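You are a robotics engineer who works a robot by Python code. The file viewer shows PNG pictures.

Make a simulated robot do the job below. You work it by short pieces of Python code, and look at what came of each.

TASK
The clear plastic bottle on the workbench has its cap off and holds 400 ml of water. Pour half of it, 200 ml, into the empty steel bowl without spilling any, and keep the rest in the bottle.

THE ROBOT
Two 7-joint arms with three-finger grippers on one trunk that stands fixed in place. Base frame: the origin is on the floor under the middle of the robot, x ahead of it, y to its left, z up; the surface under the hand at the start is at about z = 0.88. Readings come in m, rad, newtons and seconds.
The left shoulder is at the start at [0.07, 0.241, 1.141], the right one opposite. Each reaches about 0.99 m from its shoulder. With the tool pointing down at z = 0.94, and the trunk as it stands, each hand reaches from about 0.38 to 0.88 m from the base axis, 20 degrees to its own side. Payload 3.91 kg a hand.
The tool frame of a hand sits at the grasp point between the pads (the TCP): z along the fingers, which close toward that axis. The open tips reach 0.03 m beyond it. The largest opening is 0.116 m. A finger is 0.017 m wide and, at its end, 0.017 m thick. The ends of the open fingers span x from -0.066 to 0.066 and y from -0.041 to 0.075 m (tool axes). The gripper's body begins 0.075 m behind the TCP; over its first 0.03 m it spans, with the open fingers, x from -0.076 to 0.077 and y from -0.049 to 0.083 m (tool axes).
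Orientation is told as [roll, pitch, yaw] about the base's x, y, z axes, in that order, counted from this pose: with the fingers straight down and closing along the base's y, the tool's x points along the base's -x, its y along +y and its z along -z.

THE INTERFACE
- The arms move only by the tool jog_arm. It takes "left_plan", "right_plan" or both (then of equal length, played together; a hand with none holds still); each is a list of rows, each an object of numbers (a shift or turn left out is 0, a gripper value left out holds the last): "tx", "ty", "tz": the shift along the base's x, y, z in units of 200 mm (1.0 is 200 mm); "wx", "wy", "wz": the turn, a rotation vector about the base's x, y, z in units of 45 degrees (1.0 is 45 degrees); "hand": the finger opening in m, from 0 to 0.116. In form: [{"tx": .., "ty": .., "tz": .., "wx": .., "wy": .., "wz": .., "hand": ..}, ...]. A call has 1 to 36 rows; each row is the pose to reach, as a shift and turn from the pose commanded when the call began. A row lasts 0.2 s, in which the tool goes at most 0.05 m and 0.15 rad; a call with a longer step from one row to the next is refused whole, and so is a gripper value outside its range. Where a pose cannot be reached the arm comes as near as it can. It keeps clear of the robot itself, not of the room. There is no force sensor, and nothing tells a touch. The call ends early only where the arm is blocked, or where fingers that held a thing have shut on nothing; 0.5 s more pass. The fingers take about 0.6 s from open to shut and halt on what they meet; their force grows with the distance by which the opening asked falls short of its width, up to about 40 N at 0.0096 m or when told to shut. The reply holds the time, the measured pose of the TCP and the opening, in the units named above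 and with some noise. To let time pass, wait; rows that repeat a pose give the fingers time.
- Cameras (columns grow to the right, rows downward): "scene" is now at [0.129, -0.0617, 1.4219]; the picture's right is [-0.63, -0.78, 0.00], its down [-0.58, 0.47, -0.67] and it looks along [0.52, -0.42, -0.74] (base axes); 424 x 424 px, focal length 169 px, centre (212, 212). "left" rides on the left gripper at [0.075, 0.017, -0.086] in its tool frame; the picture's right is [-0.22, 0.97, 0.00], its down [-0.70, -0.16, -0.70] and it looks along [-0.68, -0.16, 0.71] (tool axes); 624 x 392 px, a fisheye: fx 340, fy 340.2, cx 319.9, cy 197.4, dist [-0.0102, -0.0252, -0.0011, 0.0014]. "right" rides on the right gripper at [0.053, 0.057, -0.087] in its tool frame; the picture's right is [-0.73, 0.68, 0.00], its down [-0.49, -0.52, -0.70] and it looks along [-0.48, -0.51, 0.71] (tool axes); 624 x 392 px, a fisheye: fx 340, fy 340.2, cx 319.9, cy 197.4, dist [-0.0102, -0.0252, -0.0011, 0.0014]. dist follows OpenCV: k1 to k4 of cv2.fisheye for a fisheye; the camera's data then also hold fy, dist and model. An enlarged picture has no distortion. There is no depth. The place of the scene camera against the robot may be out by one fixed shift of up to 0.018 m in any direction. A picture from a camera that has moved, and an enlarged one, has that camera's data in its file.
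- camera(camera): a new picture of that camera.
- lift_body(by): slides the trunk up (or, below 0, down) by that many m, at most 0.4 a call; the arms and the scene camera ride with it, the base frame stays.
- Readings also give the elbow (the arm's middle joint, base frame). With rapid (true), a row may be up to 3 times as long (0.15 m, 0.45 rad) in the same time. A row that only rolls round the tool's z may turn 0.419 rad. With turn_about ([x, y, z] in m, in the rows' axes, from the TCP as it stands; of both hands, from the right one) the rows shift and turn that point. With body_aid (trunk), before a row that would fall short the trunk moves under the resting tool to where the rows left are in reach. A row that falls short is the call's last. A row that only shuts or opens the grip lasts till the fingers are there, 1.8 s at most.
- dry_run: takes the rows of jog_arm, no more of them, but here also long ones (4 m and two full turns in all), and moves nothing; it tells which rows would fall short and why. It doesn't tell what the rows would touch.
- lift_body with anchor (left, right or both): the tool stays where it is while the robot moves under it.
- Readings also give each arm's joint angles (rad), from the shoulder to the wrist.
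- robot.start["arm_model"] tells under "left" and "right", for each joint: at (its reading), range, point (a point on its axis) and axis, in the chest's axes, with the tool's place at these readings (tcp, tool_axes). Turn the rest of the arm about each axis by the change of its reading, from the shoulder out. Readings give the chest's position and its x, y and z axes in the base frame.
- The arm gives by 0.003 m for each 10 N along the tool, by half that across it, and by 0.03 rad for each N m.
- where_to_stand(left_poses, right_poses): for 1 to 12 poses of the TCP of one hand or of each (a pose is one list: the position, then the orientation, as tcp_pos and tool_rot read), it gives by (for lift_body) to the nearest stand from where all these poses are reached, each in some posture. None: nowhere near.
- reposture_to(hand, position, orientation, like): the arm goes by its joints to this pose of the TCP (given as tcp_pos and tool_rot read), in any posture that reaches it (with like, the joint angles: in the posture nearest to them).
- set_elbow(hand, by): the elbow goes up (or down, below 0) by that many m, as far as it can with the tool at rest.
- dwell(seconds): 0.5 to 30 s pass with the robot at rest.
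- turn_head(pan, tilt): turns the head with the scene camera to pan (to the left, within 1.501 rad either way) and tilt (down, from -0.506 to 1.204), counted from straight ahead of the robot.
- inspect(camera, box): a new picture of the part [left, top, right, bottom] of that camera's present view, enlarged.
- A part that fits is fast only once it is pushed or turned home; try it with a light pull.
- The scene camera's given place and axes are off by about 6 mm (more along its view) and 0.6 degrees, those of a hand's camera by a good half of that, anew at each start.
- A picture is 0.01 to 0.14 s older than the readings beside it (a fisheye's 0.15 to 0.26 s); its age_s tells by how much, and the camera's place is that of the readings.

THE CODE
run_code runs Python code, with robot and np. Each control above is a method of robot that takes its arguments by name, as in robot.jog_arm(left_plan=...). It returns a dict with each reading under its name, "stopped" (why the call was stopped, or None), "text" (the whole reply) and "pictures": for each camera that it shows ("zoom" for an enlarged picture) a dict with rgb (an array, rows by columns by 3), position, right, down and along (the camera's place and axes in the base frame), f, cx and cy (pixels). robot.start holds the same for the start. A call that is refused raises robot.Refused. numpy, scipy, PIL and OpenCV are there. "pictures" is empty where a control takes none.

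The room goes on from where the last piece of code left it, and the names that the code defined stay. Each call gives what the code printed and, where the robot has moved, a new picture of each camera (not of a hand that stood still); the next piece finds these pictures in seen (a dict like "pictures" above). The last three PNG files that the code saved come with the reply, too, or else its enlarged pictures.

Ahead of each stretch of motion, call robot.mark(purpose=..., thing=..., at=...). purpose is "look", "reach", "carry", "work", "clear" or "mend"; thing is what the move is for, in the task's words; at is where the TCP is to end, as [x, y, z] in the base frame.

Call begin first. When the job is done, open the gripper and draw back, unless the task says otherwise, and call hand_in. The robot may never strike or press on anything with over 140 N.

Request:
begin()

```text
The code runs in /workdir/runs/start0.
clock: 0.0
left_tcp_pos: [0.6141, -0.0823, 1.2503]
left_tool_rot: [0.0, 0.001, 0.002]
left_opening: 0.1162
left_joint angles: [2.539, -0.208, 0.653, 0.906, 0.447, -1.997, 1.299]
left_elbow: [0.2916, 0.1446, 1.4191]
right_tcp_pos: [0.3861, -0.5221, 1.2891]
right_tool_rot: [0.0, 0.002, 0.003]
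right_opening: 0.1162
right_joint angles: [2.967, -0.175, -0.967, 1.655, 0.831, -1.852, -0.38]
right_elbow: [0.1526, -0.2035, 1.5006]
trunk travel left (down, up): [-0.678, 0.162]
chest position: [0.0049, -0.0016, 1.1396]
chest axes: [[1.0, 0.0004, -0.0033], [-0.0004, 1.0, 0.0015], [0.0033, -0.0015, 1.0]]
head pan, tilt: [-0.679, 0.833]
at 0 s; pictures: scene, right, left
```

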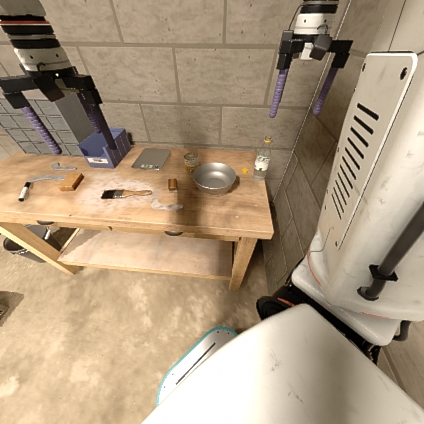

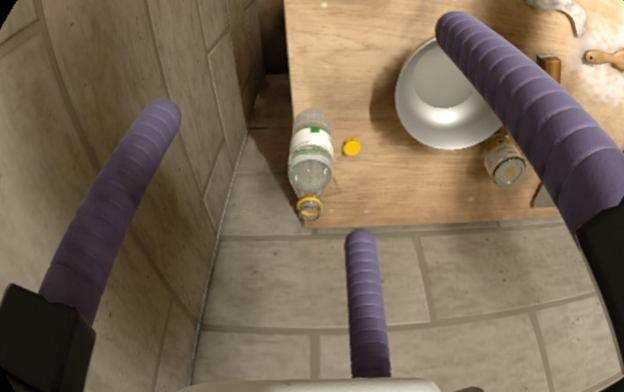

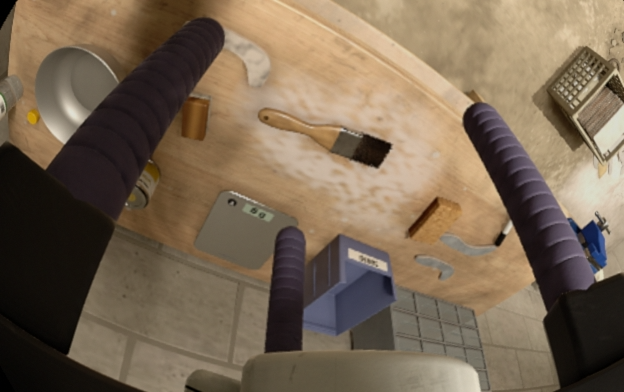

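```python
import json
from PIL import Image
print({k:(v if k not in('pictures',) else None) for k,v in robot.start.items()})
for k,p in robot.start['pictures'].items():
    print(k,{a:(b if a!='rgb' else b.shape) for a,b in p.items()})
r1=robot.inspect(camera='scene',box=[180,120,290,210])
r2=robot.inspect(camera='right',box=[250,90,380,230])
r3=robot.inspect(camera='left',box=[180,170,310,280])
for i,r in enumerate([r1,r2,r3]):
    p=r['pictures']['zoom']; print({a:(b if a!='rgb' else b.shape) for a,b in p.items()})
    Image.fromarray(p['rgb']).save(f'z{i}.png')
```

```text
{'stopped': None, 'text': 'clock: 0.0\nleft_tcp_pos: [0.6141, -0.0823, 1.2503]\nleft_tool_rot: [0.0, 0.001, 0.002]\nleft_opening: 0.1162\nleft_joint angles: [2.539, -0.208, 0.653, 0.906, 0.447, -1.997, 1.299]\nleft_elbow: [0.2916, 0.1446, 1.4191]\nright_tcp_pos: [0.3861, -0.5221, 1.2891]\nright_tool_rot: [0.0, 0.002, 0.003]\nright_opening: 0.1162\nright_joint angles: [2.967, -0.175, -0.967, 1.655, 0.831, -1.852, -0.38]\nright_elbow: [0.1526, -0.2035, 1.5006]\ntrunk travel left (down, up): [-0.678, 0.162]\nchest position: [0.0049, -0.0016, 1.1396]\nchest axes: [[1.0, 0.0004, -0.0033], [-0.0004, 1.0, 0.0015], [0.0033, -0.0015, 1.0]]\nhead pan, tilt: [-0.679, 0.833]', 'clock': 0.0, 'left_tcp_pos': [0.6141, -0.0823, 1.2503], 'left_tool_rot': [0.0, 0.001, 0.002], 'left_opening': 0.1162, 'left_joint angles': [2.539, -0.208, 0.653, 0.906, 0.447, -1.997, 1.299], 'left_elbow': [0.2916, 0.1446, 1.4191], 'right_tcp_pos': [0.3861, -0.5221, 1.2891], 'right_tool_rot': [0.0, 0.002, 0.003], 'right_opening': 0.1162, 'right_joint angles': [2.967, -0.175, -0.967, 1.655, 0.831, -1.852, -0.38], 'right_elbow': [0.1526, -0.2035, 1.5006], 'trunk travel left (down, up)': [-0.678, 0.162], 'chest position': [0.0049, -0.0016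, 1.1396], 'chest axes': [[1.0, 0.0004, -0.0033], [-0.0004, 1.0, 0.0015], [0.0033, -0.0015, 1.0]], 'head pan, tilt': [-0.679, 0.833], 'pictures': None, 'arm_model': {'left': {'at': [2.53876, -0.20769, 0.6524, 0.90513, 0.44768, -1.99666, 1.29905], 'range': [[-1.15192, 2.96706], [-0.40143, 2.56563], [-2.56563, 2.56563], [0.03491, 2.51327], [-2.86234, 2.86234], [-2.86234, 2.86234], [-3.00197, 3.00197]], 'point': [[0.0662, 0.1668, 0.0003], [0.0662, 0.2427, 0.0002], [0.1275, 0.2199, 0.09], [0.2896, 0.1474, 0.2814], [0.3919, 0.08, 0.3214], [0.6044, -0.0777, 0.3389], [0.6047, -0.0778, 0.2839]], 'axis': [[0.0, -1.0, 0.0015], [-0.8256, 0.0008, 0.5642], [-0.5521, 0.2051, -0.8082], [0.5938, 0.7772, -0.2084], [-0.8013, 0.5946, -0.0659], [-0.837, -0.232, 0.4955], [-0.0062, 0.0022, 1.0]], 'slides': [False, False, False, False, False, False, False], 'tcp': [0.6058, -0.0781, 0.1139], 'tool_axes': [[-1.0, -0.0007, -0.0062], [-0.0007, 1.0, -0.0022], [0.0062, -0.0022, -1.0]]}, 'right': {'at': [2.96654, -0.17471, -0.96709, 1.65527, 0.83147, -1.85214, -0.38118], 'range': [[-1.15192, 2.96706], [-0.40143, 2.56563], [-2.56563, 2.56563], [0.03491, 2.51327], [-2.86234, 2.86234], [-2.86234, 2.86234], [-3.00197, 3.00197]], 'point': [[0.0662, -0.1634, 0.0008], [0.0662, -0.2393, 0.001], [0.0849, -0.2198, 0.1087], [0.1475, -0.2008, 0.3615], [0.2253, -0.3, 0.3884], [0.3758, -0.518, 0.3787], [0.3761, -0.5182, 0.3237]], 'axis': [[0.0, -1.0, 0.0015], [0.9853, -0.0003, -0.1709], [0.1683, 0.1752, 0.97], [0.7943, 0.5587, -0.2387], [0.5675, -0.8225, -0.0368], [-0.3184, -0.8054, -0.5], [0.0057, -0.0024, -1.0]], 'slides': [False, False, False, False, False, False, False], 'tcp': [0.3771, -0.5186, 0.1537], 'tool_axes': [[-1.0, -0.0013, -0.0057], [-0.0012, 1.0, -0.0024], [0.0057, -0.0024, -1.0]]}}}
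scene {'position': array([ 0.129 , -0.0617,  1.4219]), 'right': array([-0.6274, -0.7787,  0.0009]), 'down': array([-0.5784,  0.4651, -0.6702]), 'along': array([ 0.5214, -0.421 , -0.7422]), 'f': 168.9, 'cx': 212.0, 'cy': 212.0, 'age_s': 0.042, 'rgb': (424, 424, 3)}
right {'position': array([ 0.3327, -0.4653,  1.3775]), 'right': array([0.7311, 0.6823, 0.0008]), 'down': array([ 0.488 , -0.5238,  0.6981]), 'along': array([ 0.4768, -0.5101, -0.7159]), 'f': 340.0, 'cx': 319.9, 'cy': 197.4, 'fy': 340.2, 'dist': array([-0.0102, -0.0252, -0.0011,  0.0014]), 'model': 'fisheye', 'age_s': 0.212, 'rgb': (392, 624, 3)}
left {'position': array([ 0.5385, -0.0633,  1.3358]), 'right': array([ 2.238e-01,  9.747e-01, -6.000e-04]), 'down': array([ 0.6962, -0.1594,  0.6998]), 'along': array([ 0.682 , -0.1571, -0.7143]), 'f': 340.0, 'cx': 319.9, 'cy': 197.4, 'fy': 340.2, 'dist': array([-0.0102, -0.0252, -0.0011,  0.0014]), 'model': 'fisheye', 'age_s': 0.25, 'rgb': (392, 624, 3)}
{'position': array([ 0.129 , -0.0617,  1.4219]), 'right': array([-0.6274, -0.7787,  0.0009]), 'down': array([-0.5784,  0.4651, -0.6702]), 'along': array([ 0.5214, -0.421 , -0.7422]), 'f': 651.0, 'cx': 123.3, 'cy': 393.2, 'age_s': 0.042, 'rgb': (424, 424, 3)}
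{'position': array([ 0.3327, -0.4653,  1.3775]), 'right': array([0.7311, 0.6823, 0.0008]), 'down': array([ 0.488 , -0.5238,  0.6981]), 'along': array([ 0.4768, -0.5101, -0.7159]), 'f': 1451.8, 'cx': 334.2, 'cy': 482.4, 'age_s': 0.212, 'rgb': (624, 624, 3)}
{'position': array([ 0.5385, -0.0633,  1.3358]), 'right': array([ 2.238e-01,  9.747e-01, -6.000e-04]), 'down': array([ 0.6962, -0.1594,  0.6998]), 'along': array([ 0.682 , -0.1571, -0.7143]), 'f': 1490.6, 'cx': 667.1, 'cy': 179.0, 'age_s': 0.25, 'rgb': (624, 624, 3)}
at 0 s; pictures: z0.png, z1.png, z2.png
```

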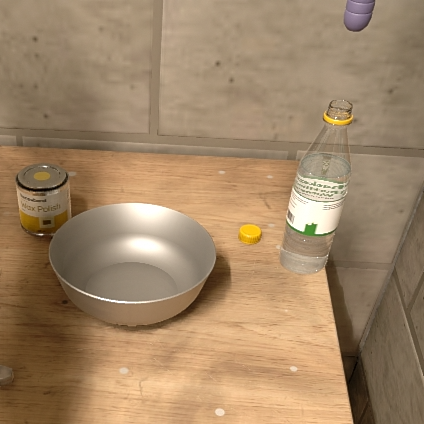

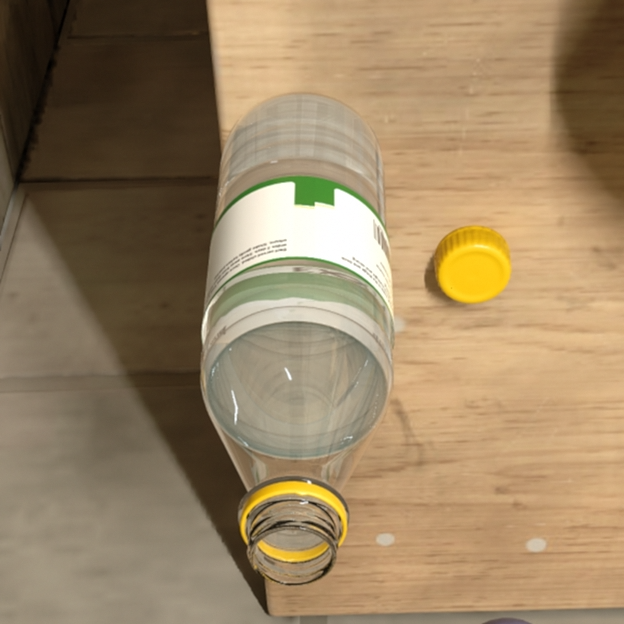

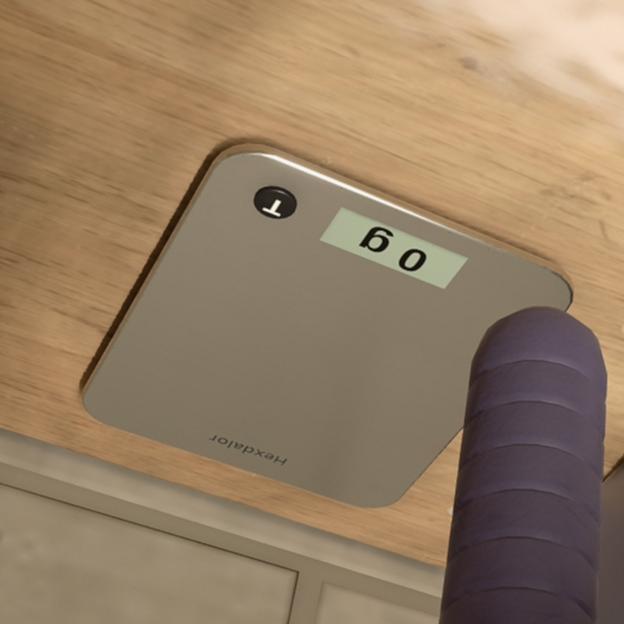

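```python
import cv2
def ray(p,u,v):
    if p.get('model')=='fisheye':
        K=np.array([[p['f'],0,p['cx']],[0,p['fy'],p['cy']],[0,0,1]])
        xy=cv2.fisheye.undistortPoints(np.array([[[u,v]]],float),K,np.array(p['dist']))[0,0]
    else:
        xy=[(u-p['cx'])/p['f'],(v-p['cy'])/p['f']]
    d=xy[0]*np.array(p['right'])+xy[1]*np.array(p['down'])+np.array(p['along'])
    return np.array(p['position']),d/np.linalg.norm(d)
def onz(p,u,v,z):
    o,d=ray(p,u,v); return o+d*(z-o[2])/d[2]
def proj(p,P):
    P=np.atleast_2d(P)-np.array(p['position'])
    c=np.stack([P@np.array(p['right']),P@np.array(p['down']),P@np.array(p['along'])],1)
    if p.get('model')=='fisheye':
        r=np.hypot(c[:,0],c[:,1]); th=np.arctan2(r,c[:,2]); k=p['dist']
        td=th*(1+k[0]*th**2+k[1]*th**4+k[2]*th**6+k[3]*th**8)
        return np.stack([p['cx']+p['f']*td*c[:,0]/r,p['cy']+p['fy']*td*c[:,1]/r],1)
    return np.stack([p['cx']+p['f']*c[:,0]/c[:,2],p['cy']+p['f']*c[:,1]/c[:,2]],1)
def tri(*obs):
    A=np.zeros((3,3));b=np.zeros(3)
    R=[ray(*o) for o in obs]
    for o,d in R:
        M=np.eye(3)-np.outer(d,d);A+=M;b+=M@o
    P=np.linalg.solve(A,b)
    return P,[np.linalg.norm(np.cross(P-o,d)) for o,d in R]
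def zoom(cam,box,name=None,sc=1):
    p=robot.inspect(camera=cam,box=list(box))['pictures']['zoom']
    if name:
        im=Image.fromarray(p['rgb']); im=im.resize((int(im.width*sc),int(im.height*sc)),Image.BICUBIC); im.save(name)
    return p
S0=r1['pictures']['zoom'];R0=r2['pictures']['zoom'];L0=r3['pictures']['zoom']
print('mouth',tri((S0,341,105),(R0,292,555)))
print('cap',tri((S0,250,231),(R0,473,272)))
sb=zoom('scene',[238,133,288,183],'a.png',2)
sw=zoom('scene',[190,155,240,205],'b.png',2)
rw=zoom('right',[380,20,540,190],'c.png',1.5)
```

```text
mouth (array([ 0.52393289, -0.68338524,  1.10983408]), [np.float64(0.0024553860092438482), np.float64(0.0024553860092439363)])
cap (array([ 0.60941898, -0.67584272,  0.90904938]), [np.float64(0.003671945920627061), np.float64(0.0036719459206269833)])
at 0 s; pictures: a.png, b.png, c.png
```

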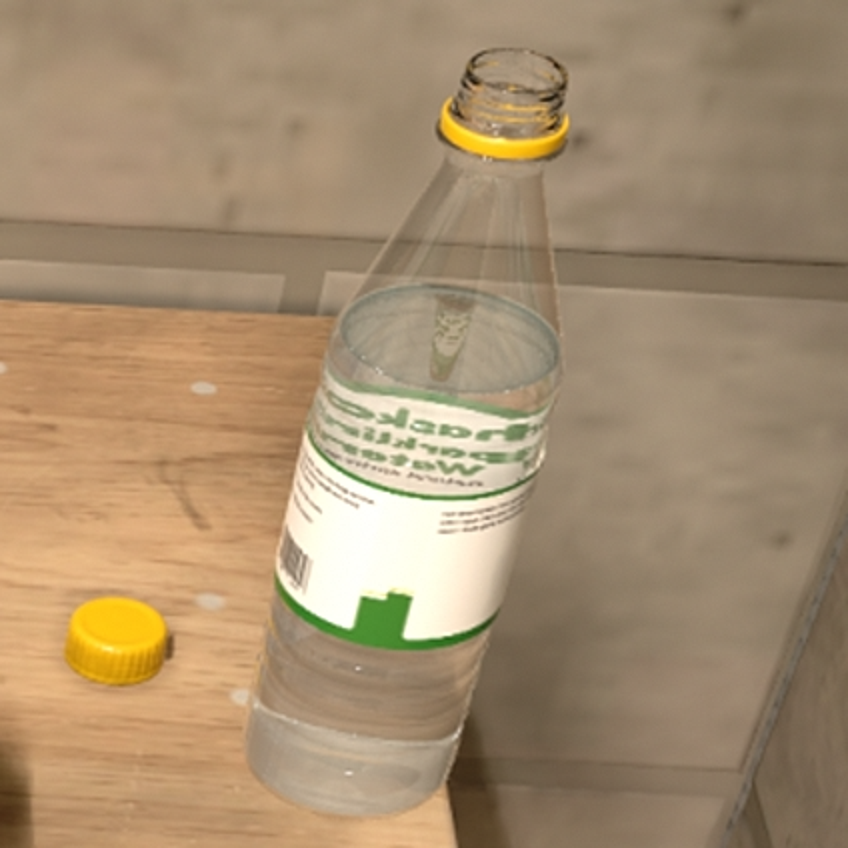

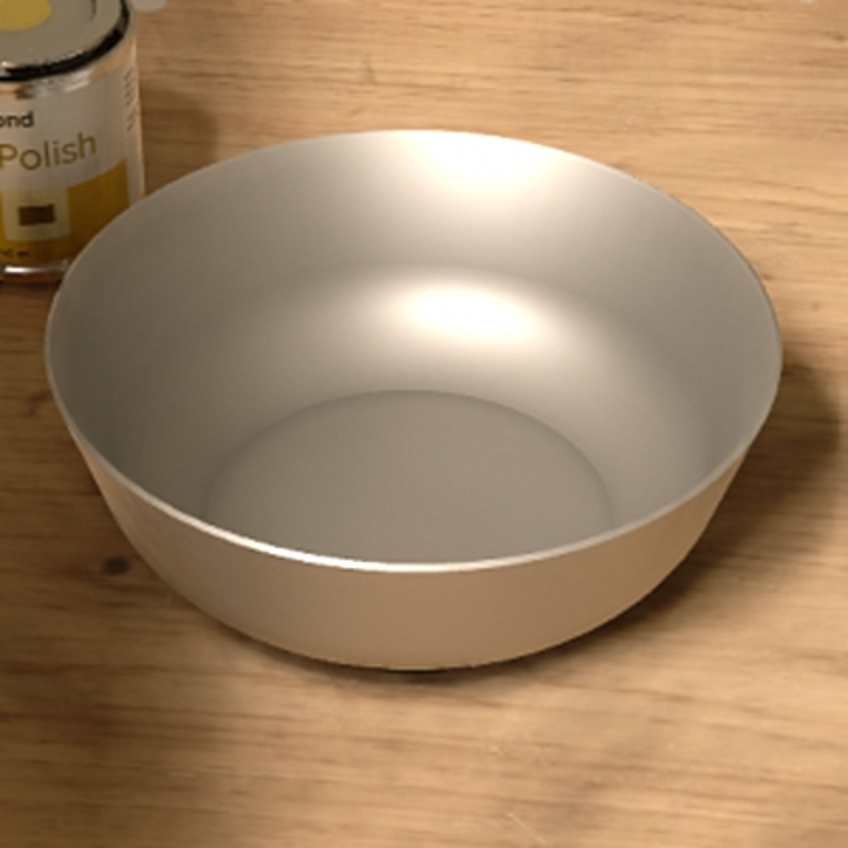

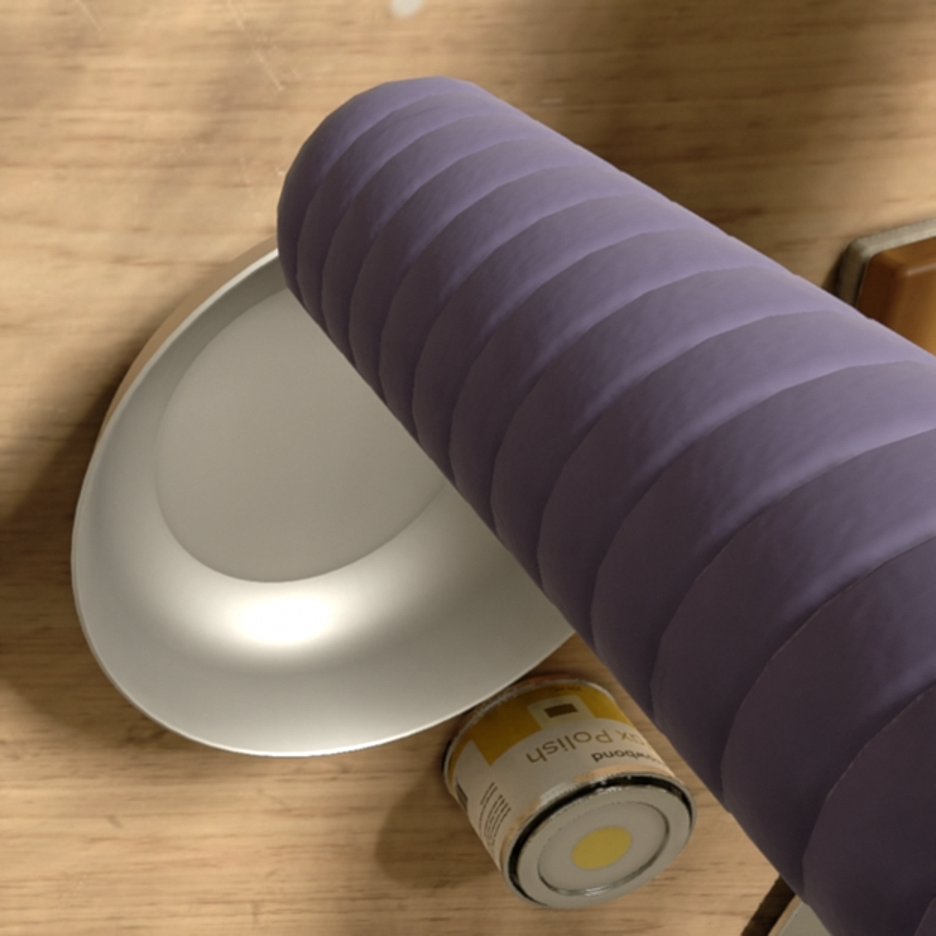

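```python
lw=zoom('left',[0,30,130,160],'a.png',1.5)
rb=zoom('right',[250,105,370,225],'b.png',1.5)
sf=zoom('scene',[120,60,360,300],'c.png',2)
```

```text
at 0 s; pictures: a.png, b.png, c.png
```

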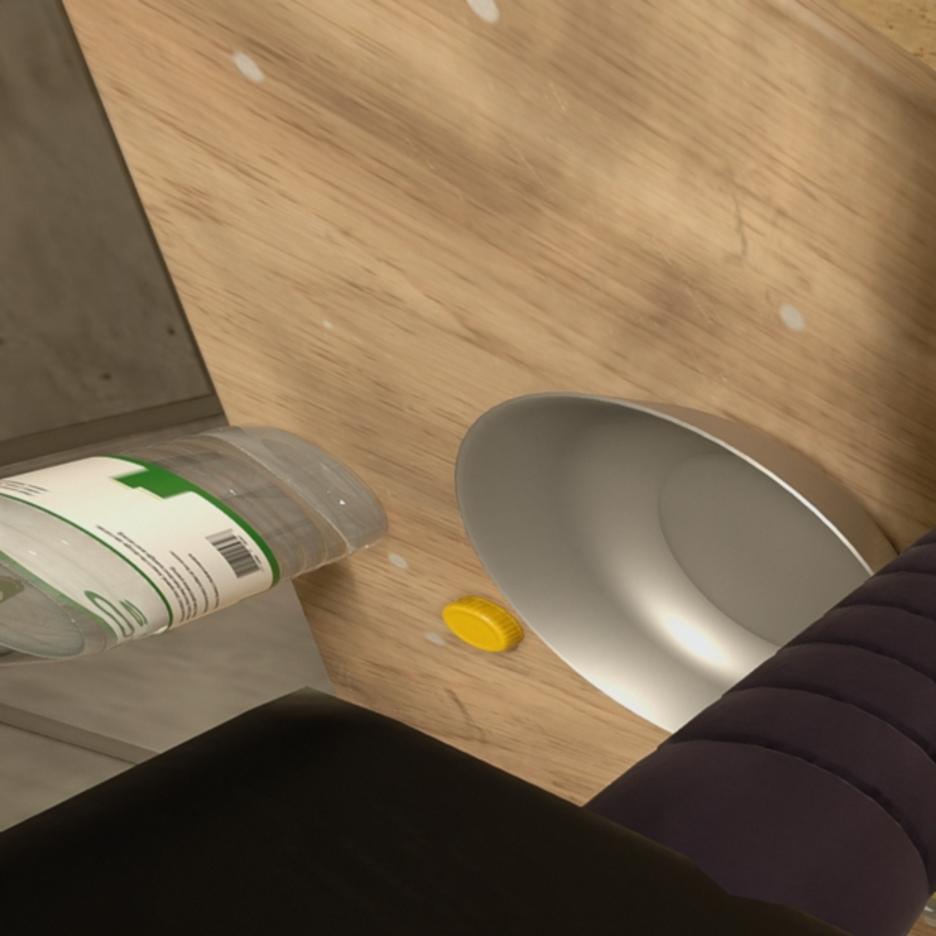

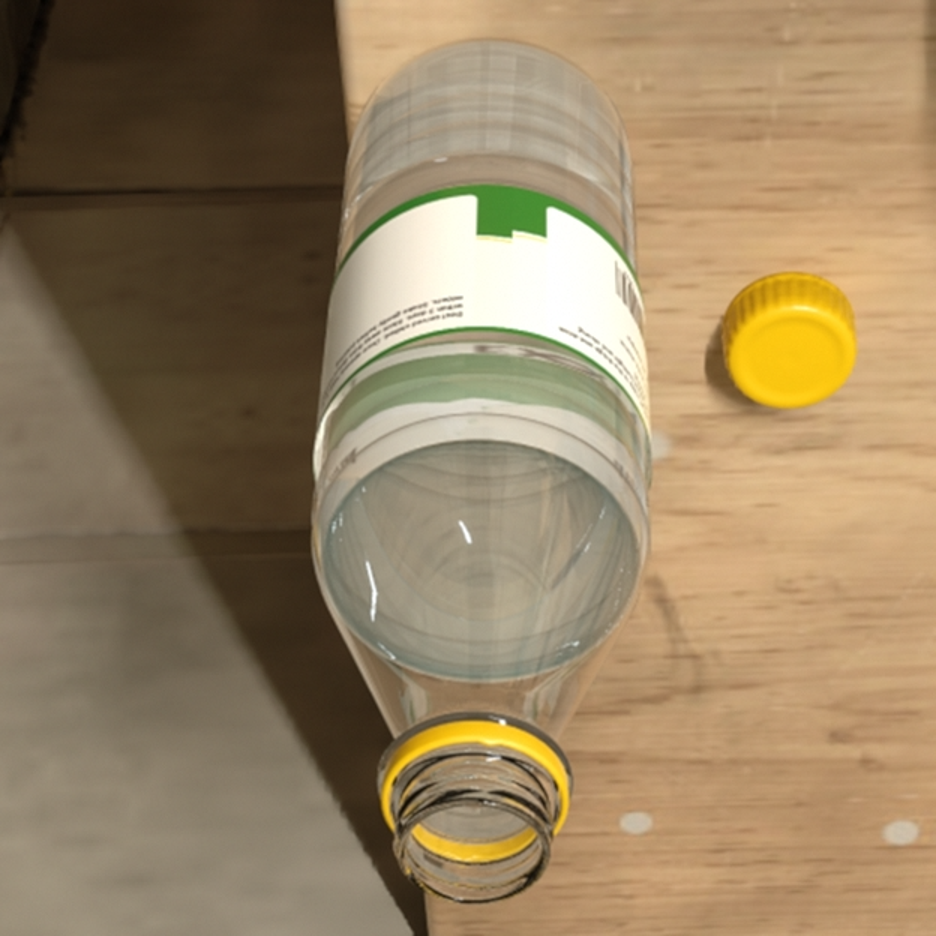

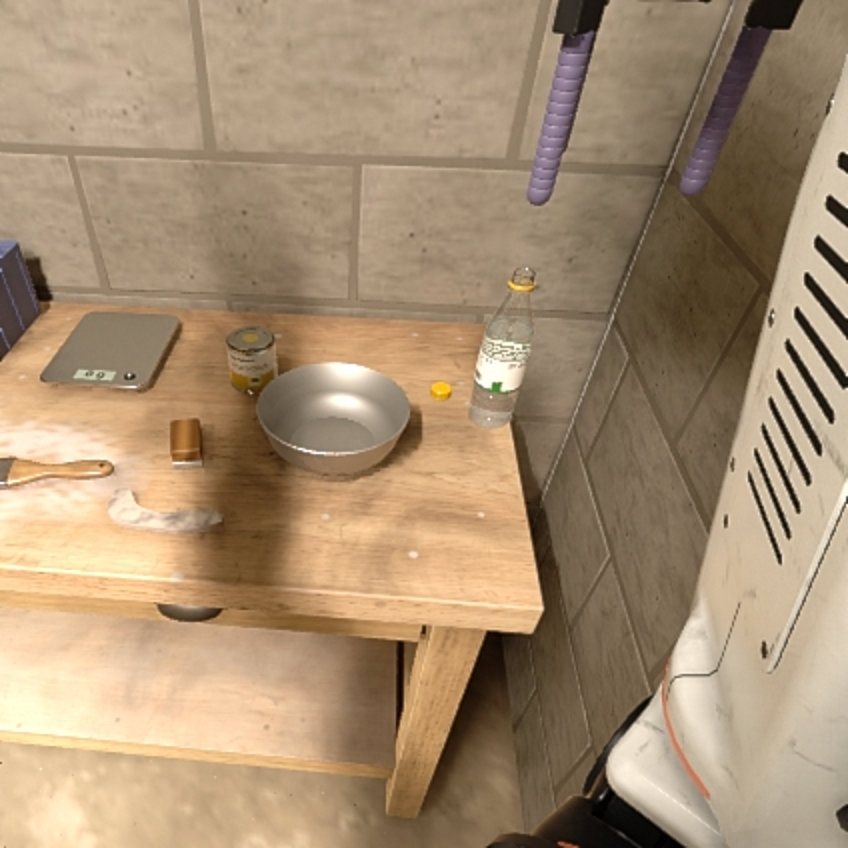

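```python
np.set_printoptions(precision=4,suppress=True)
pts={
'cap':[(lw,478/1.5,627/1.5),(rb,792/1.5,355/1.5),(sb,118/2,626/2)],
's1':[(lw,248/1.5,67/1.5),(S0,293,368.5)],
's2':[(lw,483/1.5,8/1.5),(S0,219.5,412)],
's3':[(lw,791/1.5,317/1.5),(rw,405/1.5,2/1.5),(S0,123.5,371)],
's4':[(lw,434/1.5,638/1.5),(rb,655/1.5,445/1.5),(sb,209/2,601/2)],
's5':[(lw,397/1.5,561/1.5),(sb,242/2,696/2)],
's6':[(rb,636/1.5,823/1.5),(sb,203/2,388/2)],
's7':[(rb,901/1.5,832/1.5),(S0,221,172.5)],
'tin':[(rw,601/1.5,847/1.5),(S0,41.5,176)],
'mouth':[(rb,473/1.5,850/1.5),(sb,517/2,72/2)],
'water':[(rb,483/1.5,560/1.5),(sb,450/2,341/2)],
'T':[(L0,275,202),(sf,129/2,376/2)],
}
for k,o in pts.items():
    print(k,tri(*o), tri(*o[:2]) if len(o)==3 else '')
    print('    z=.88',[onz(*a,0.88) for a in o])
```

```text
cap (array([ 0.6228, -0.6872,  0.8871]), [np.float64(0.008742101022911716), np.float64(0.003495671970517044), np.float64(0.010368891393487427)]) (array([ 0.6251, -0.6921,  0.8738]), [np.float64(0.0013464980623636637), np.float64(0.0013464980623638502)])
    z=.88 [array([ 0.6228, -0.6821,  0.88  ]), array([ 0.623 , -0.6901,  0.88  ]), array([ 0.6408, -0.7109,  0.88  ])]
s1 (array([ 0.4148, -0.5399,  0.8752]), [np.float64(0.008537282717768045), np.float64(0.008537282717768165)]) 
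    z=.88 [array([ 0.4168, -0.523 ,  0.88  ]), array([ 0.4162, -0.547 ,  0.88  ])]
s2 (array([ 0.4232, -0.4298,  0.8725]), [np.float64(0.007500762176391767), np.float64(0.007500762176391694)]) 
    z=.88 [array([ 0.4255, -0.4145,  0.88  ]), array([ 0.4222, -0.4337,  0.88  ])]
s3 (array([ 0.5337, -0.3846,  0.8766]), [np.float64(0.006524240299219473), np.float64(0.0030339810733021324), np.float64(0.007494019312407671)]) (array([ 0.5344, -0.3831,  0.8671]), [np.float64(0.0002586640856963723), np.float64(0.0002586640856963941)])
    z=.88 [array([ 0.5347, -0.3745,  0.88  ]), array([ 0.5291, -0.3851,  0.88  ]), array([ 0.5365, -0.391 ,  0.88  ])]
s4 (array([ 0.6238, -0.7337,  0.8774]), [np.float64(0.007896981979692361), np.float64(0.0036347537716949025), np.float64(0.009687462633271601)]) (array([ 0.626 , -0.7393,  0.8646]), [np.float64(0.0009104580336123267), np.float64(0.0009104580336121598)])
    z=.88 [array([ 0.6224, -0.7162,  0.88  ]), array([ 0.6181, -0.7316,  0.88  ]), array([ 0.6319, -0.745 ,  0.88  ])]
s5 (array([ 0.5828, -0.7014,  0.8789]), [np.float64(0.008613965606980098), np.float64(0.00861396560698034)]) 
    z=.88 [array([ 0.581 , -0.6855,  0.88  ]), array([ 0.5888, -0.7134,  0.88  ])]
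s6 (array([ 0.6992, -0.8161,  0.8998]), [np.float64(0.004457413802462488), np.float64(0.0044574138024625265)]) 
    z=.88 [array([ 0.7093, -0.8314,  0.88  ]), array([ 0.7265, -0.845 ,  0.88  ])]
s7 (array([ 0.7605, -0.773 ,  0.8945]), [np.float64(0.005154696273045593), np.float64(0.005154696273045753)]) 
    z=.88 [array([ 0.767 , -0.7827,  0.88  ]), array([ 0.7851, -0.7938,  0.88  ])]
tin (array([ 0.8237, -0.4838,  0.962 ]), [np.float64(0.004959029834211277), np.float64(0.004959029834211605)]) 
    z=.88 [array([ 0.9118, -0.4889,  0.88  ]), array([ 0.9577, -0.5614,  0.88  ])]
mouth (array([ 0.5237, -0.6831,  1.1099]), [np.float64(0.002453544537670113), np.float64(0.00245354453767026)]) 
    z=.88 [array([ 0.683 , -0.8712,  0.88  ]), array([ 0.8197, -1.1416,  0.88  ])]
water (array([ 0.5252, -0.6848,  1.0383]), [np.float64(0.0020378960969453493), np.float64(0.002037896096945116)]) 
    z=.88 [array([ 0.6121, -0.7882,  0.88  ]), array([ 0.6919, -0.9418,  0.88  ])]
T (array([ 0.9206, -0.318 ,  0.9154]), [np.float64(0.005267064834830622), np.float64(0.005267064834830427)]) 
    z=.88 [array([ 0.9493, -0.3329,  0.88  ]), array([ 0.9814, -0.3422,  0.88  ])]
at 0 s; pictures: none, as the robot has not moved
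```

```python
sa=zoom('scene',[90,140,200,250],'a.png',2)
la=zoom('left',[160,0,400,240],'b.png',1.5)
ra=zoom('right',[500,0,624,124],'c.png',1.5)
```

```text
at 0 s; pictures: a.png, b.png, c.png
```

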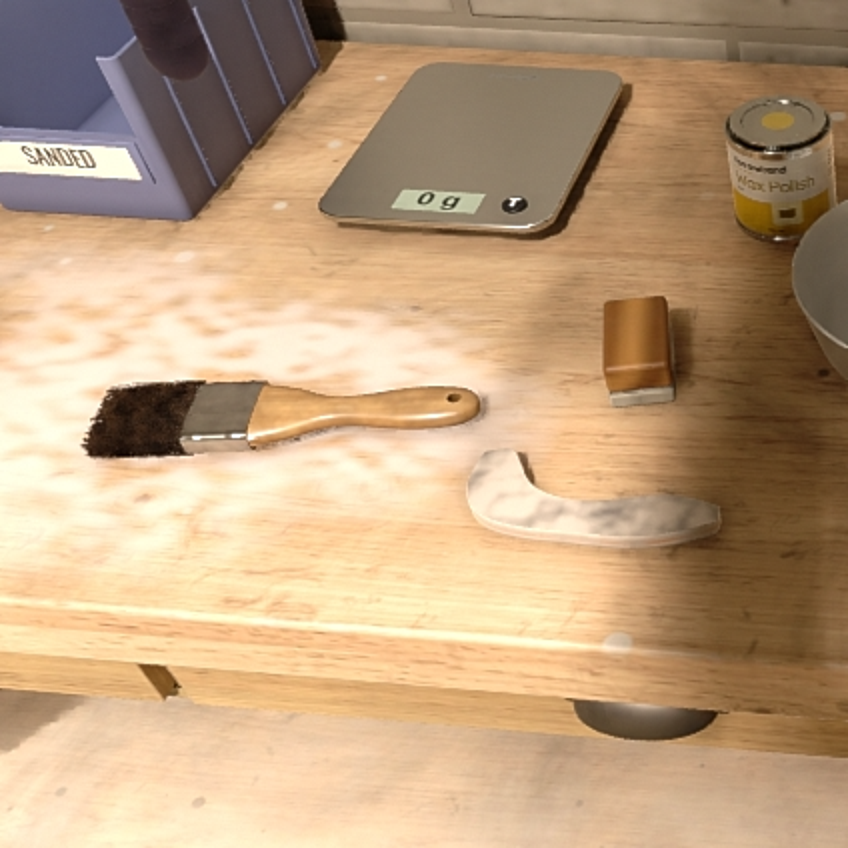

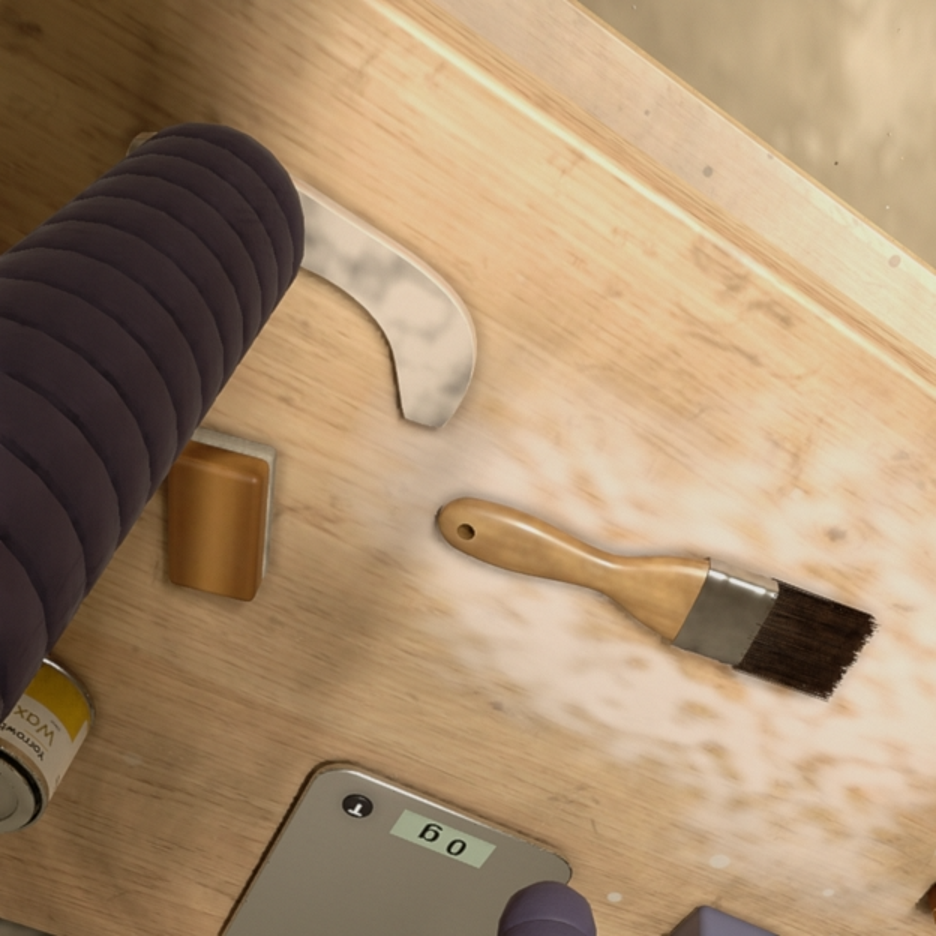

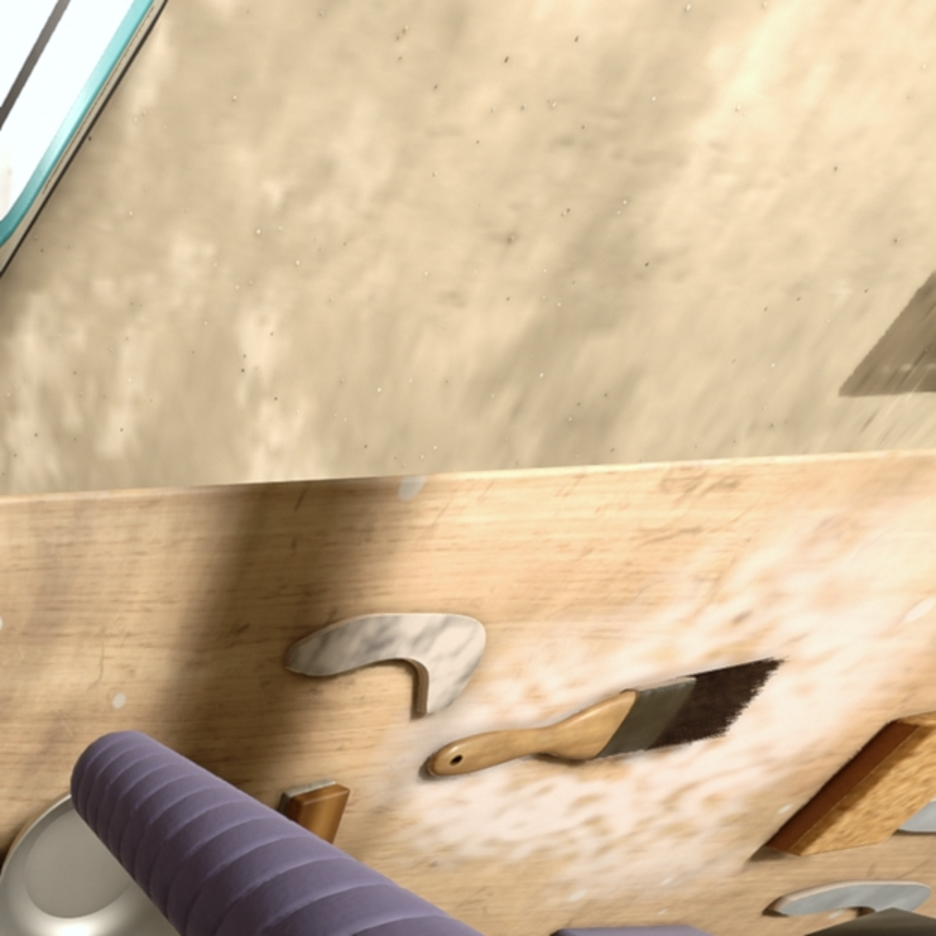

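```python
from scipy.optimize import least_squares
from scipy.spatial.transform import Rotation as Rot
for p in (lw,L0,la): p['cam']='left'
for p in (rb,rw,R0,ra): p['cam']='right'
for p in (sb,sw,S0,sf,sa): p['cam']='scene'
pts['hole']=[(la,466/1.5,531/1.5),(ra,456/1.5,759/1.5),(sa,454/2,398/2)]
pts['s3'].append((ra,119/1.5,701/1.5))
pts['s8']=[(ra,411/1.5,487/1.5),(sa,618/2,643/2)]
pts['s9']=[(la,614/1.5,897/1.5),(sa,281/2,205/2)]
pts['s10']=[(la,719/1.5,861/1.5),(sa,184/2,257/2)]
pts['T']=[(L0,275,202),(sa,514/2,205/2)]
pts['fer']=[(la,710/1.5,559/1.5),(ra,632/1.5,689/1.5),(sa,249/2,446/2)]
pts['low1']=[(la,708/1.5,171/1.5),(sa,198/2,802/2)]
def corr(p,c):
    q=dict(p); R=Rot.from_rotvec(c[3:]).as_matrix()
    q['position']=np.array(p['position'])+c[:3]
    for k in('right','down','along'): q[k]=R@np.array(p[k])
    return q
names=list(pts)
def unpack(x): return dict(scene=x[0:6],left=x[6:12],right=x[12:18]),x[18],x[19:].reshape(-1,3)
def res(x,zs=0.004):
    C,zt,P=unpack(x); r=[]
    for n,Q in zip(names,P):
        for p,u,v in pts[n]:
            o,d=ray(corr(p,C[p['cam']]),u,v); w=(Q-o)/np.linalg.norm(Q-o)
            r+=list(np.cross(w,d)/0.001)
        if n[0]=='s': r.append((Q[2]-zt)/0.0003)
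    r+=list(C['scene'][:3]/0.009)+list(C['scene'][3:]/0.008)
    for k in('left','right'): r+=list(C[k][:3]/0.003)+list(C[k][3:]/0.005)
    r.append((zt-0.88)/zs)
    return np.array(r)
x0=np.r_[np.zeros(18),0.88,np.concatenate([tri(*pts[n])[0] for n in names])]
for zs in (1,0.003):
    s=least_squares(res,x0,args=(zs,),loss='soft_l1'); C,zt,P=unpack(s.x)
    print(C,zt,s.cost)
    for n,Q in zip(names,P): print(n,Q)
```

```text
{'scene': array([ 0.0041,  0.009 , -0.0096,  0.0004,  0.0034, -0.0105]), 'left': array([-0.0012,  0.0003,  0.0049, -0.0018,  0.0018,  0.0013]), 'right': array([ 0.0007, -0.0011, -0.0023, -0.0005, -0.0021,  0.0008])} 0.87164576312642 153.862257368666
cap [ 0.6228 -0.6895  0.8819]
s1 [ 0.4117 -0.5382  0.8717]
s2 [ 0.4201 -0.4262  0.8716]
s3 [ 0.5332 -0.3845  0.8717]
s4 [ 0.6239 -0.7366  0.8717]
s5 [ 0.5813 -0.7053  0.8717]
s6 [ 0.7167 -0.8375  0.8716]
s7 [ 0.7754 -0.7879  0.8716]
tin [ 0.8343 -0.4865  0.9469]
mouth [ 0.5377 -0.7021  1.0868]
water [ 0.5375 -0.7014  1.0138]
T [ 0.9419 -0.3291  0.891 ]
hole [ 0.7825 -0.2058  0.8867]
s8 [ 0.5665 -0.1913  0.8717]
s9 [ 1.0799 -0.2064  0.8716]
s10 [ 1.0595 -0.1304  0.8716]
fer [ 0.8286 -0.0952  0.8795]
low1 [ 0.6827 -0.0644  0.7876]
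{'scene': array([ 0.0064,  0.0071, -0.0078,  0.0008,  0.0033, -0.0102]), 'left': array([-0.002 , -0.0011,  0.0075, -0.0017,  0.0023,  0.001 ]), 'right': array([ 0.0012,  0.0004, -0.0007,  0.0005, -0.0028,  0.0012])} 0.8783586117230449 154.53507848913398
cap [ 0.6207 -0.6851  0.8885]
s1 [ 0.4116 -0.5354  0.8784]
s2 [ 0.4199 -0.4243  0.8783]
s3 [ 0.532  -0.3831  0.8783]
s4 [ 0.6219 -0.7317  0.8784]
s5 [ 0.5797 -0.7008  0.8784]
s6 [ 0.7137 -0.8315  0.8783]
s7 [ 0.7718 -0.7825  0.8783]
tin [ 0.8304 -0.4842  0.9528]
mouth [ 0.5362 -0.6976  1.0915]
water [ 0.5362 -0.6969  1.0191]
T [ 0.9371 -0.3281  0.8975]
hole [ 0.7792 -0.2059  0.8932]
s8 [ 0.565  -0.1918  0.8784]
s9 [ 1.0737 -0.2065  0.8784]
s10 [ 1.0535 -0.1313  0.8784]
fer [ 0.8248 -0.0963  0.8862]
low1 [ 0.6803 -0.0658  0.795 ]
at 0 s; pictures: none, as the robot has not moved
```

```python
pts.pop('low1'); names=list(pts)
x0=np.r_[np.zeros(18),0.88,np.concatenate([tri(*pts[n])[0] for n in names])]
for zs in (1,0.003):
    s=least_squares(res,x0,args=(zs,),loss='soft_l1'); C,zt,P=unpack(s.x)
    print(C,zt,s.cost)
for n,Q in zip(names,P): print(n,Q,[np.round(proj(corr(p,C[p['cam']]),Q)[0]-[u,v],1) for p,u,v in pts[n]])
cc=lambda p:corr(p,C[p['cam']])
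rim=[(sw,u/2,v/2) for u,v in [(46,350),(420,129),(782,350),(420,570),(200,522),(600,541),(700,492),(130,208),(700,213),(260,149),(580,150),(85,440),(755,432)]]+\
    [(rw,u/1.5,v/1.5) for u,v in [(72,560),(300,756),(150,715),(450,716),(560,646),(90,645),(200,310)]]+\
    [(lw,u/1.5,v/1.5) for u,v in [(455,480),(550,392),(520,615),(620,700),(760,468),(840,537),(480,415)]]
def rc(x,obs): return [np.linalg.norm(onz(cc(p),u,v,x[2])[:2]-x[:2])-x[3] for p,u,v in obs]
s=least_squares(rc,[0.64,-0.5,0.95,0.1],args=(rim,));print('rim',s.x,np.round(s.fun*1000,1)); RIM=s.x
fl=[(sw,u/2,v/2) for u,v in [(410,390),(207,495),(610,500),(290,412),(530,412)]]+[(rw,u/1.5,v/1.5) for u,v in [(275,581),(156,470),(190,547),(400,529),(200,355)]]+[(lw,u/1.5,v/1.5) for u,v in [(659,500),(700,586),(690,456)]]
s=least_squares(rc,[0.64,-0.5,0.88,0.05],args=(fl,));print('floor',s.x,np.round(s.fun*1000,1))
for n,(u,v) in dict(front_right=(543,610),front_left=(0,568),back_left=(50,303),back_r=(482,324),right_edge=(513,425)).items():
    print(n,onz(cc(sf),u/2,v/2,zt))
print('back right',onz(cc(R0),270,613,zt))
print('wall floor', onz(cc(sf),503/2,660/2,0),onz(cc(sf),528/2,820/2,0))
Rs=dict(robot.start['pictures']['right'],cam='right')
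print(ray(cc(sf),540/2,500/2),ray(cc(sf),725/2,10/2),ray(cc(Rs),247,135),ray(cc(Rs),193,375))
```

```text
{'scene': array([ 0.0049,  0.0101, -0.0088,  0.    ,  0.0051, -0.0117]), 'left': array([-0.0015,  0.0004,  0.0032, -0.0036,  0.0013,  0.0012]), 'right': array([ 0.0009, -0.0012, -0.0017, -0.0005, -0.0008,  0.0006])} 0.8712603775349924 8.558691665961568
{'scene': array([ 0.0075,  0.0079, -0.0074,  0.0004,  0.0051, -0.0115]), 'left': array([-0.0026, -0.0011,  0.0053, -0.0038,  0.0018,  0.0009]), 'right': array([ 0.0015,  0.0004, -0.0004,  0.0006, -0.0012,  0.0012])} 0.8781561109991307 9.338549684884262
cap [ 0.6202 -0.6851  0.8883] [array([-0.8,  0.7]), array([-0. , -0.1]), array([-0.3,  1.3])]
s1 [ 0.4115 -0.5353  0.8782] [array([-0.1,  0.4]), array([0. , 0.3])]
s2 [ 0.4199 -0.4243  0.8781] [array([-0.8, -0.9]), array([-0.3, -0.6])]
s3 [ 0.5317 -0.3831  0.8781] [array([0.1, 0.2]), array([ 1.7, -1.7]), array([ 0.3, -0.1]), array([-0.4,  0.5])]
s4 [ 0.6213 -0.7318  0.8782] [array([ 0.6, -0.2]), array([-0.7,  0.5]), array([-0.4,  0.1])]
s5 [ 0.5792 -0.7009  0.8782] [array([0.4, 0.1]), array([0.4, 0.1])]
s6 [ 0.713  -0.8314  0.8781] [array([ 0., -0.]), array([ 0.2, -0.4])]
s7 [ 0.771  -0.7823  0.8781] [array([ 0.6, -0.2]), array([ 0.5, -0.4])]
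tin [ 0.8298 -0.4842  0.9524] [array([0.1, 0.2]), array([0.1, 0.1])]
mouth [ 0.5362 -0.6978  1.0913] [array([0.2, 0.3]), array([0.6, 0.4])]
water [ 0.536  -0.697   1.0189] [array([-0.3,  0.1]), array([-0.4, -0.2])]
T [ 0.9351 -0.328   0.8978] [array([-0.1, -0.1]), array([ 0. , -0.1])]
hole [ 0.7779 -0.2062  0.8935] [array([-0.2, -0.3]), array([0.2, 0.5]), array([-0.2,  0.2])]
s8 [ 0.5647 -0.1916  0.8782] [array([-0.3,  0.2]), array([-0.2,  0.1])]
s9 [ 1.0718 -0.2071  0.8782] [array([-0.2,  0.1]), array([-0.3,  0.2])]
s10 [ 1.0515 -0.132   0.8782] [array([ 0.1, -0. ]), array([ 0.2, -0. ])]
fer [ 0.823  -0.097   0.8868] [array([-0. ,  0.2]), array([ 0. , -0.3]), array([ 0.1, -0.1])]
rim [ 0.6289 -0.4765  0.9493  0.0992] [ 0.5  0.8  0.6  0.5 -1.1  0.4  0.8  0.3  0.8  0.2  2.7 -0.5  0.   0.4
 -0.2 -0.7 -0.7  0.6  0.1 -0.  -0.8  0.2 -1.6 -2.9 -0.2 -0.2 -0. ]
floor [ 0.6289 -0.4752  0.8864  0.0583] [ 0.4  0.3  0.9  0.7  2.5  0.3  0.3 -0.9 -1.5  0.4 -0.9 -2.5  0.1]
front_right [ 0.2729 -0.4767  0.8782]
front_left [ 0.7055 -0.0415  0.8782]
back_left [ 1.2773 -0.3371  0.8782]
back_r [ 0.7208 -0.8999  0.8782]
right_edge [ 0.5011 -0.7112  0.8782]
back right [ 0.7085 -0.9131  0.8782]
wall floor [ 0.4642 -0.9517  0.    ] [ 0.1672 -0.6746  0.    ]
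(array([ 0.1365, -0.0538,  1.4145]), array([ 0.2998, -0.6893, -0.6596])) (array([ 0.1365, -0.0538,  1.4145]), array([ 0.3987, -0.9113, -0.1027])) (array([ 0.3342, -0.4649,  1.3771]), array([ 0.2163, -0.5388, -0.8142])) (array([ 0.3342, -0.4649,  1.3771]), array([ 0.3646, -0.9026, -0.2289]))
at 0 s; pictures: none, as the robot has not moved
```

```python
g1=zoom('scene',[250,0,380,130],'a.png',2)
g2=zoom('scene',[0,10,150,160],'b.png',2)
B=np.array([0.536,-0.6972])
def sil(p,u,v,B=B):
    o,d=ray(p,u,v); t=((B-o[:2])@d[:2])/(d[:2]@d[:2]); Q=o+t*d
    return round(float(np.cross(np.r_[d[:2],0]/np.linalg.norm(d[:2]),np.r_[Q[:2]-B,0])[2]),4),round(float(Q[2]-zt),4)
for u,v in [(350,150),(631,150),(338,250),(638,250),(326,350),(647,350),(314,450),(652,450),(312,530),(651,530),(328,605),(636,605),(360,670),(598,670),(390,730),(563,730),(377,785),(573,785),(394,850),(552,850)]:
    print((u,v),sil(cc(rb),u/1.5,v/1.5))
for u,v in [(246,735),(458,760),(273,590),(500,620),(306,440),(535,490),(335,320),(565,360),(385,250),(555,270),(443,160),(543,180),(467,68),(568,78)]:
    print((u,v),sil(cc(sb),u/2,v/2))
wl=[(rb,u/1.5,v/1.5) for u,v in [(483,439),(483,681),(324,550),(640,555),(380,466),(590,470),(375,645),(590,648)]]+[(sb,u/2,v/2) for u,v in [(341,330),(558,352),(440,284),(460,395),(380,377),(520,305)]]
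s=least_squares(rc,[*B,1.02,0.03],args=(wl,));print('water',s.x,np.round(s.fun*1000,1))
ml=[(rb,u/1.5,v/1.5) for u,v in [(473,797),(473,903),(394,850),(552,850)]]+[(sb,u/2,v/2) for u,v in [(467,68),(568,76),(517,47),(517,96)]]
s=least_squares(rc,[*B,1.09,0.013],args=(ml,));print('mouth',s.x,np.round(s.fun*1000,1))
```

```text
(350, 150) (-0.0316, 0.0069)
(631, 150) (0.0311, 0.0031)
(338, 250) (-0.032, 0.0461)
(638, 250) (0.0315, 0.0426)
(326, 350) (-0.0324, 0.0816)
(647, 350) (0.0324, 0.0784)
(314, 450) (-0.0328, 0.1138)
(652, 450) (0.0323, 0.1108)
(312, 530) (-0.0316, 0.1372)
(651, 530) (0.0314, 0.1345)
(328, 605) (-0.0275, 0.1569)
(636, 605) (0.0281, 0.1549)
(360, 670) (-0.0209, 0.1726)
(598, 670) (0.0209, 0.1711)
(390, 730) (-0.0151, 0.1867)
(563, 730) (0.0147, 0.1856)
(377, 785) (-0.0167, 0.2001)
(573, 785) (0.0163, 0.199)
(394, 850) (-0.0132, 0.2145)
(552, 850) (0.0127, 0.2137)
(246, 735) (0.0301, 0.005)
(458, 760) (-0.0329, 0.011)
(273, 590) (0.0315, 0.0565)
(500, 620) (-0.0333, 0.0605)
(306, 440) (0.0315, 0.1055)
(535, 490) (-0.0325, 0.1025)
(335, 320) (0.0309, 0.1418)
(565, 360) (-0.0306, 0.1412)
(385, 250) (0.022, 0.163)
(555, 270) (-0.0218, 0.1649)
(443, 160) (0.0128, 0.1889)
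(543, 180) (-0.0129, 0.1876)
(467, 68) (0.0124, 0.2128)
(568, 78) (-0.0123, 0.2139)
water [ 0.5367 -0.6978  1.0189  0.0293] [-0.1  0.3  0.1 -0.3 -0.   0.2 -0.3 -0.3 -0.7 -0.5  0.4 -0.   0.8  0.3]
mouth [ 0.5362 -0.6976  1.0916  0.0131] [-0.2 -0.3  0.1 -0.3 -0.5 -0.8  1.   1. ]
at 0 s; pictures: a.png, b.png
```

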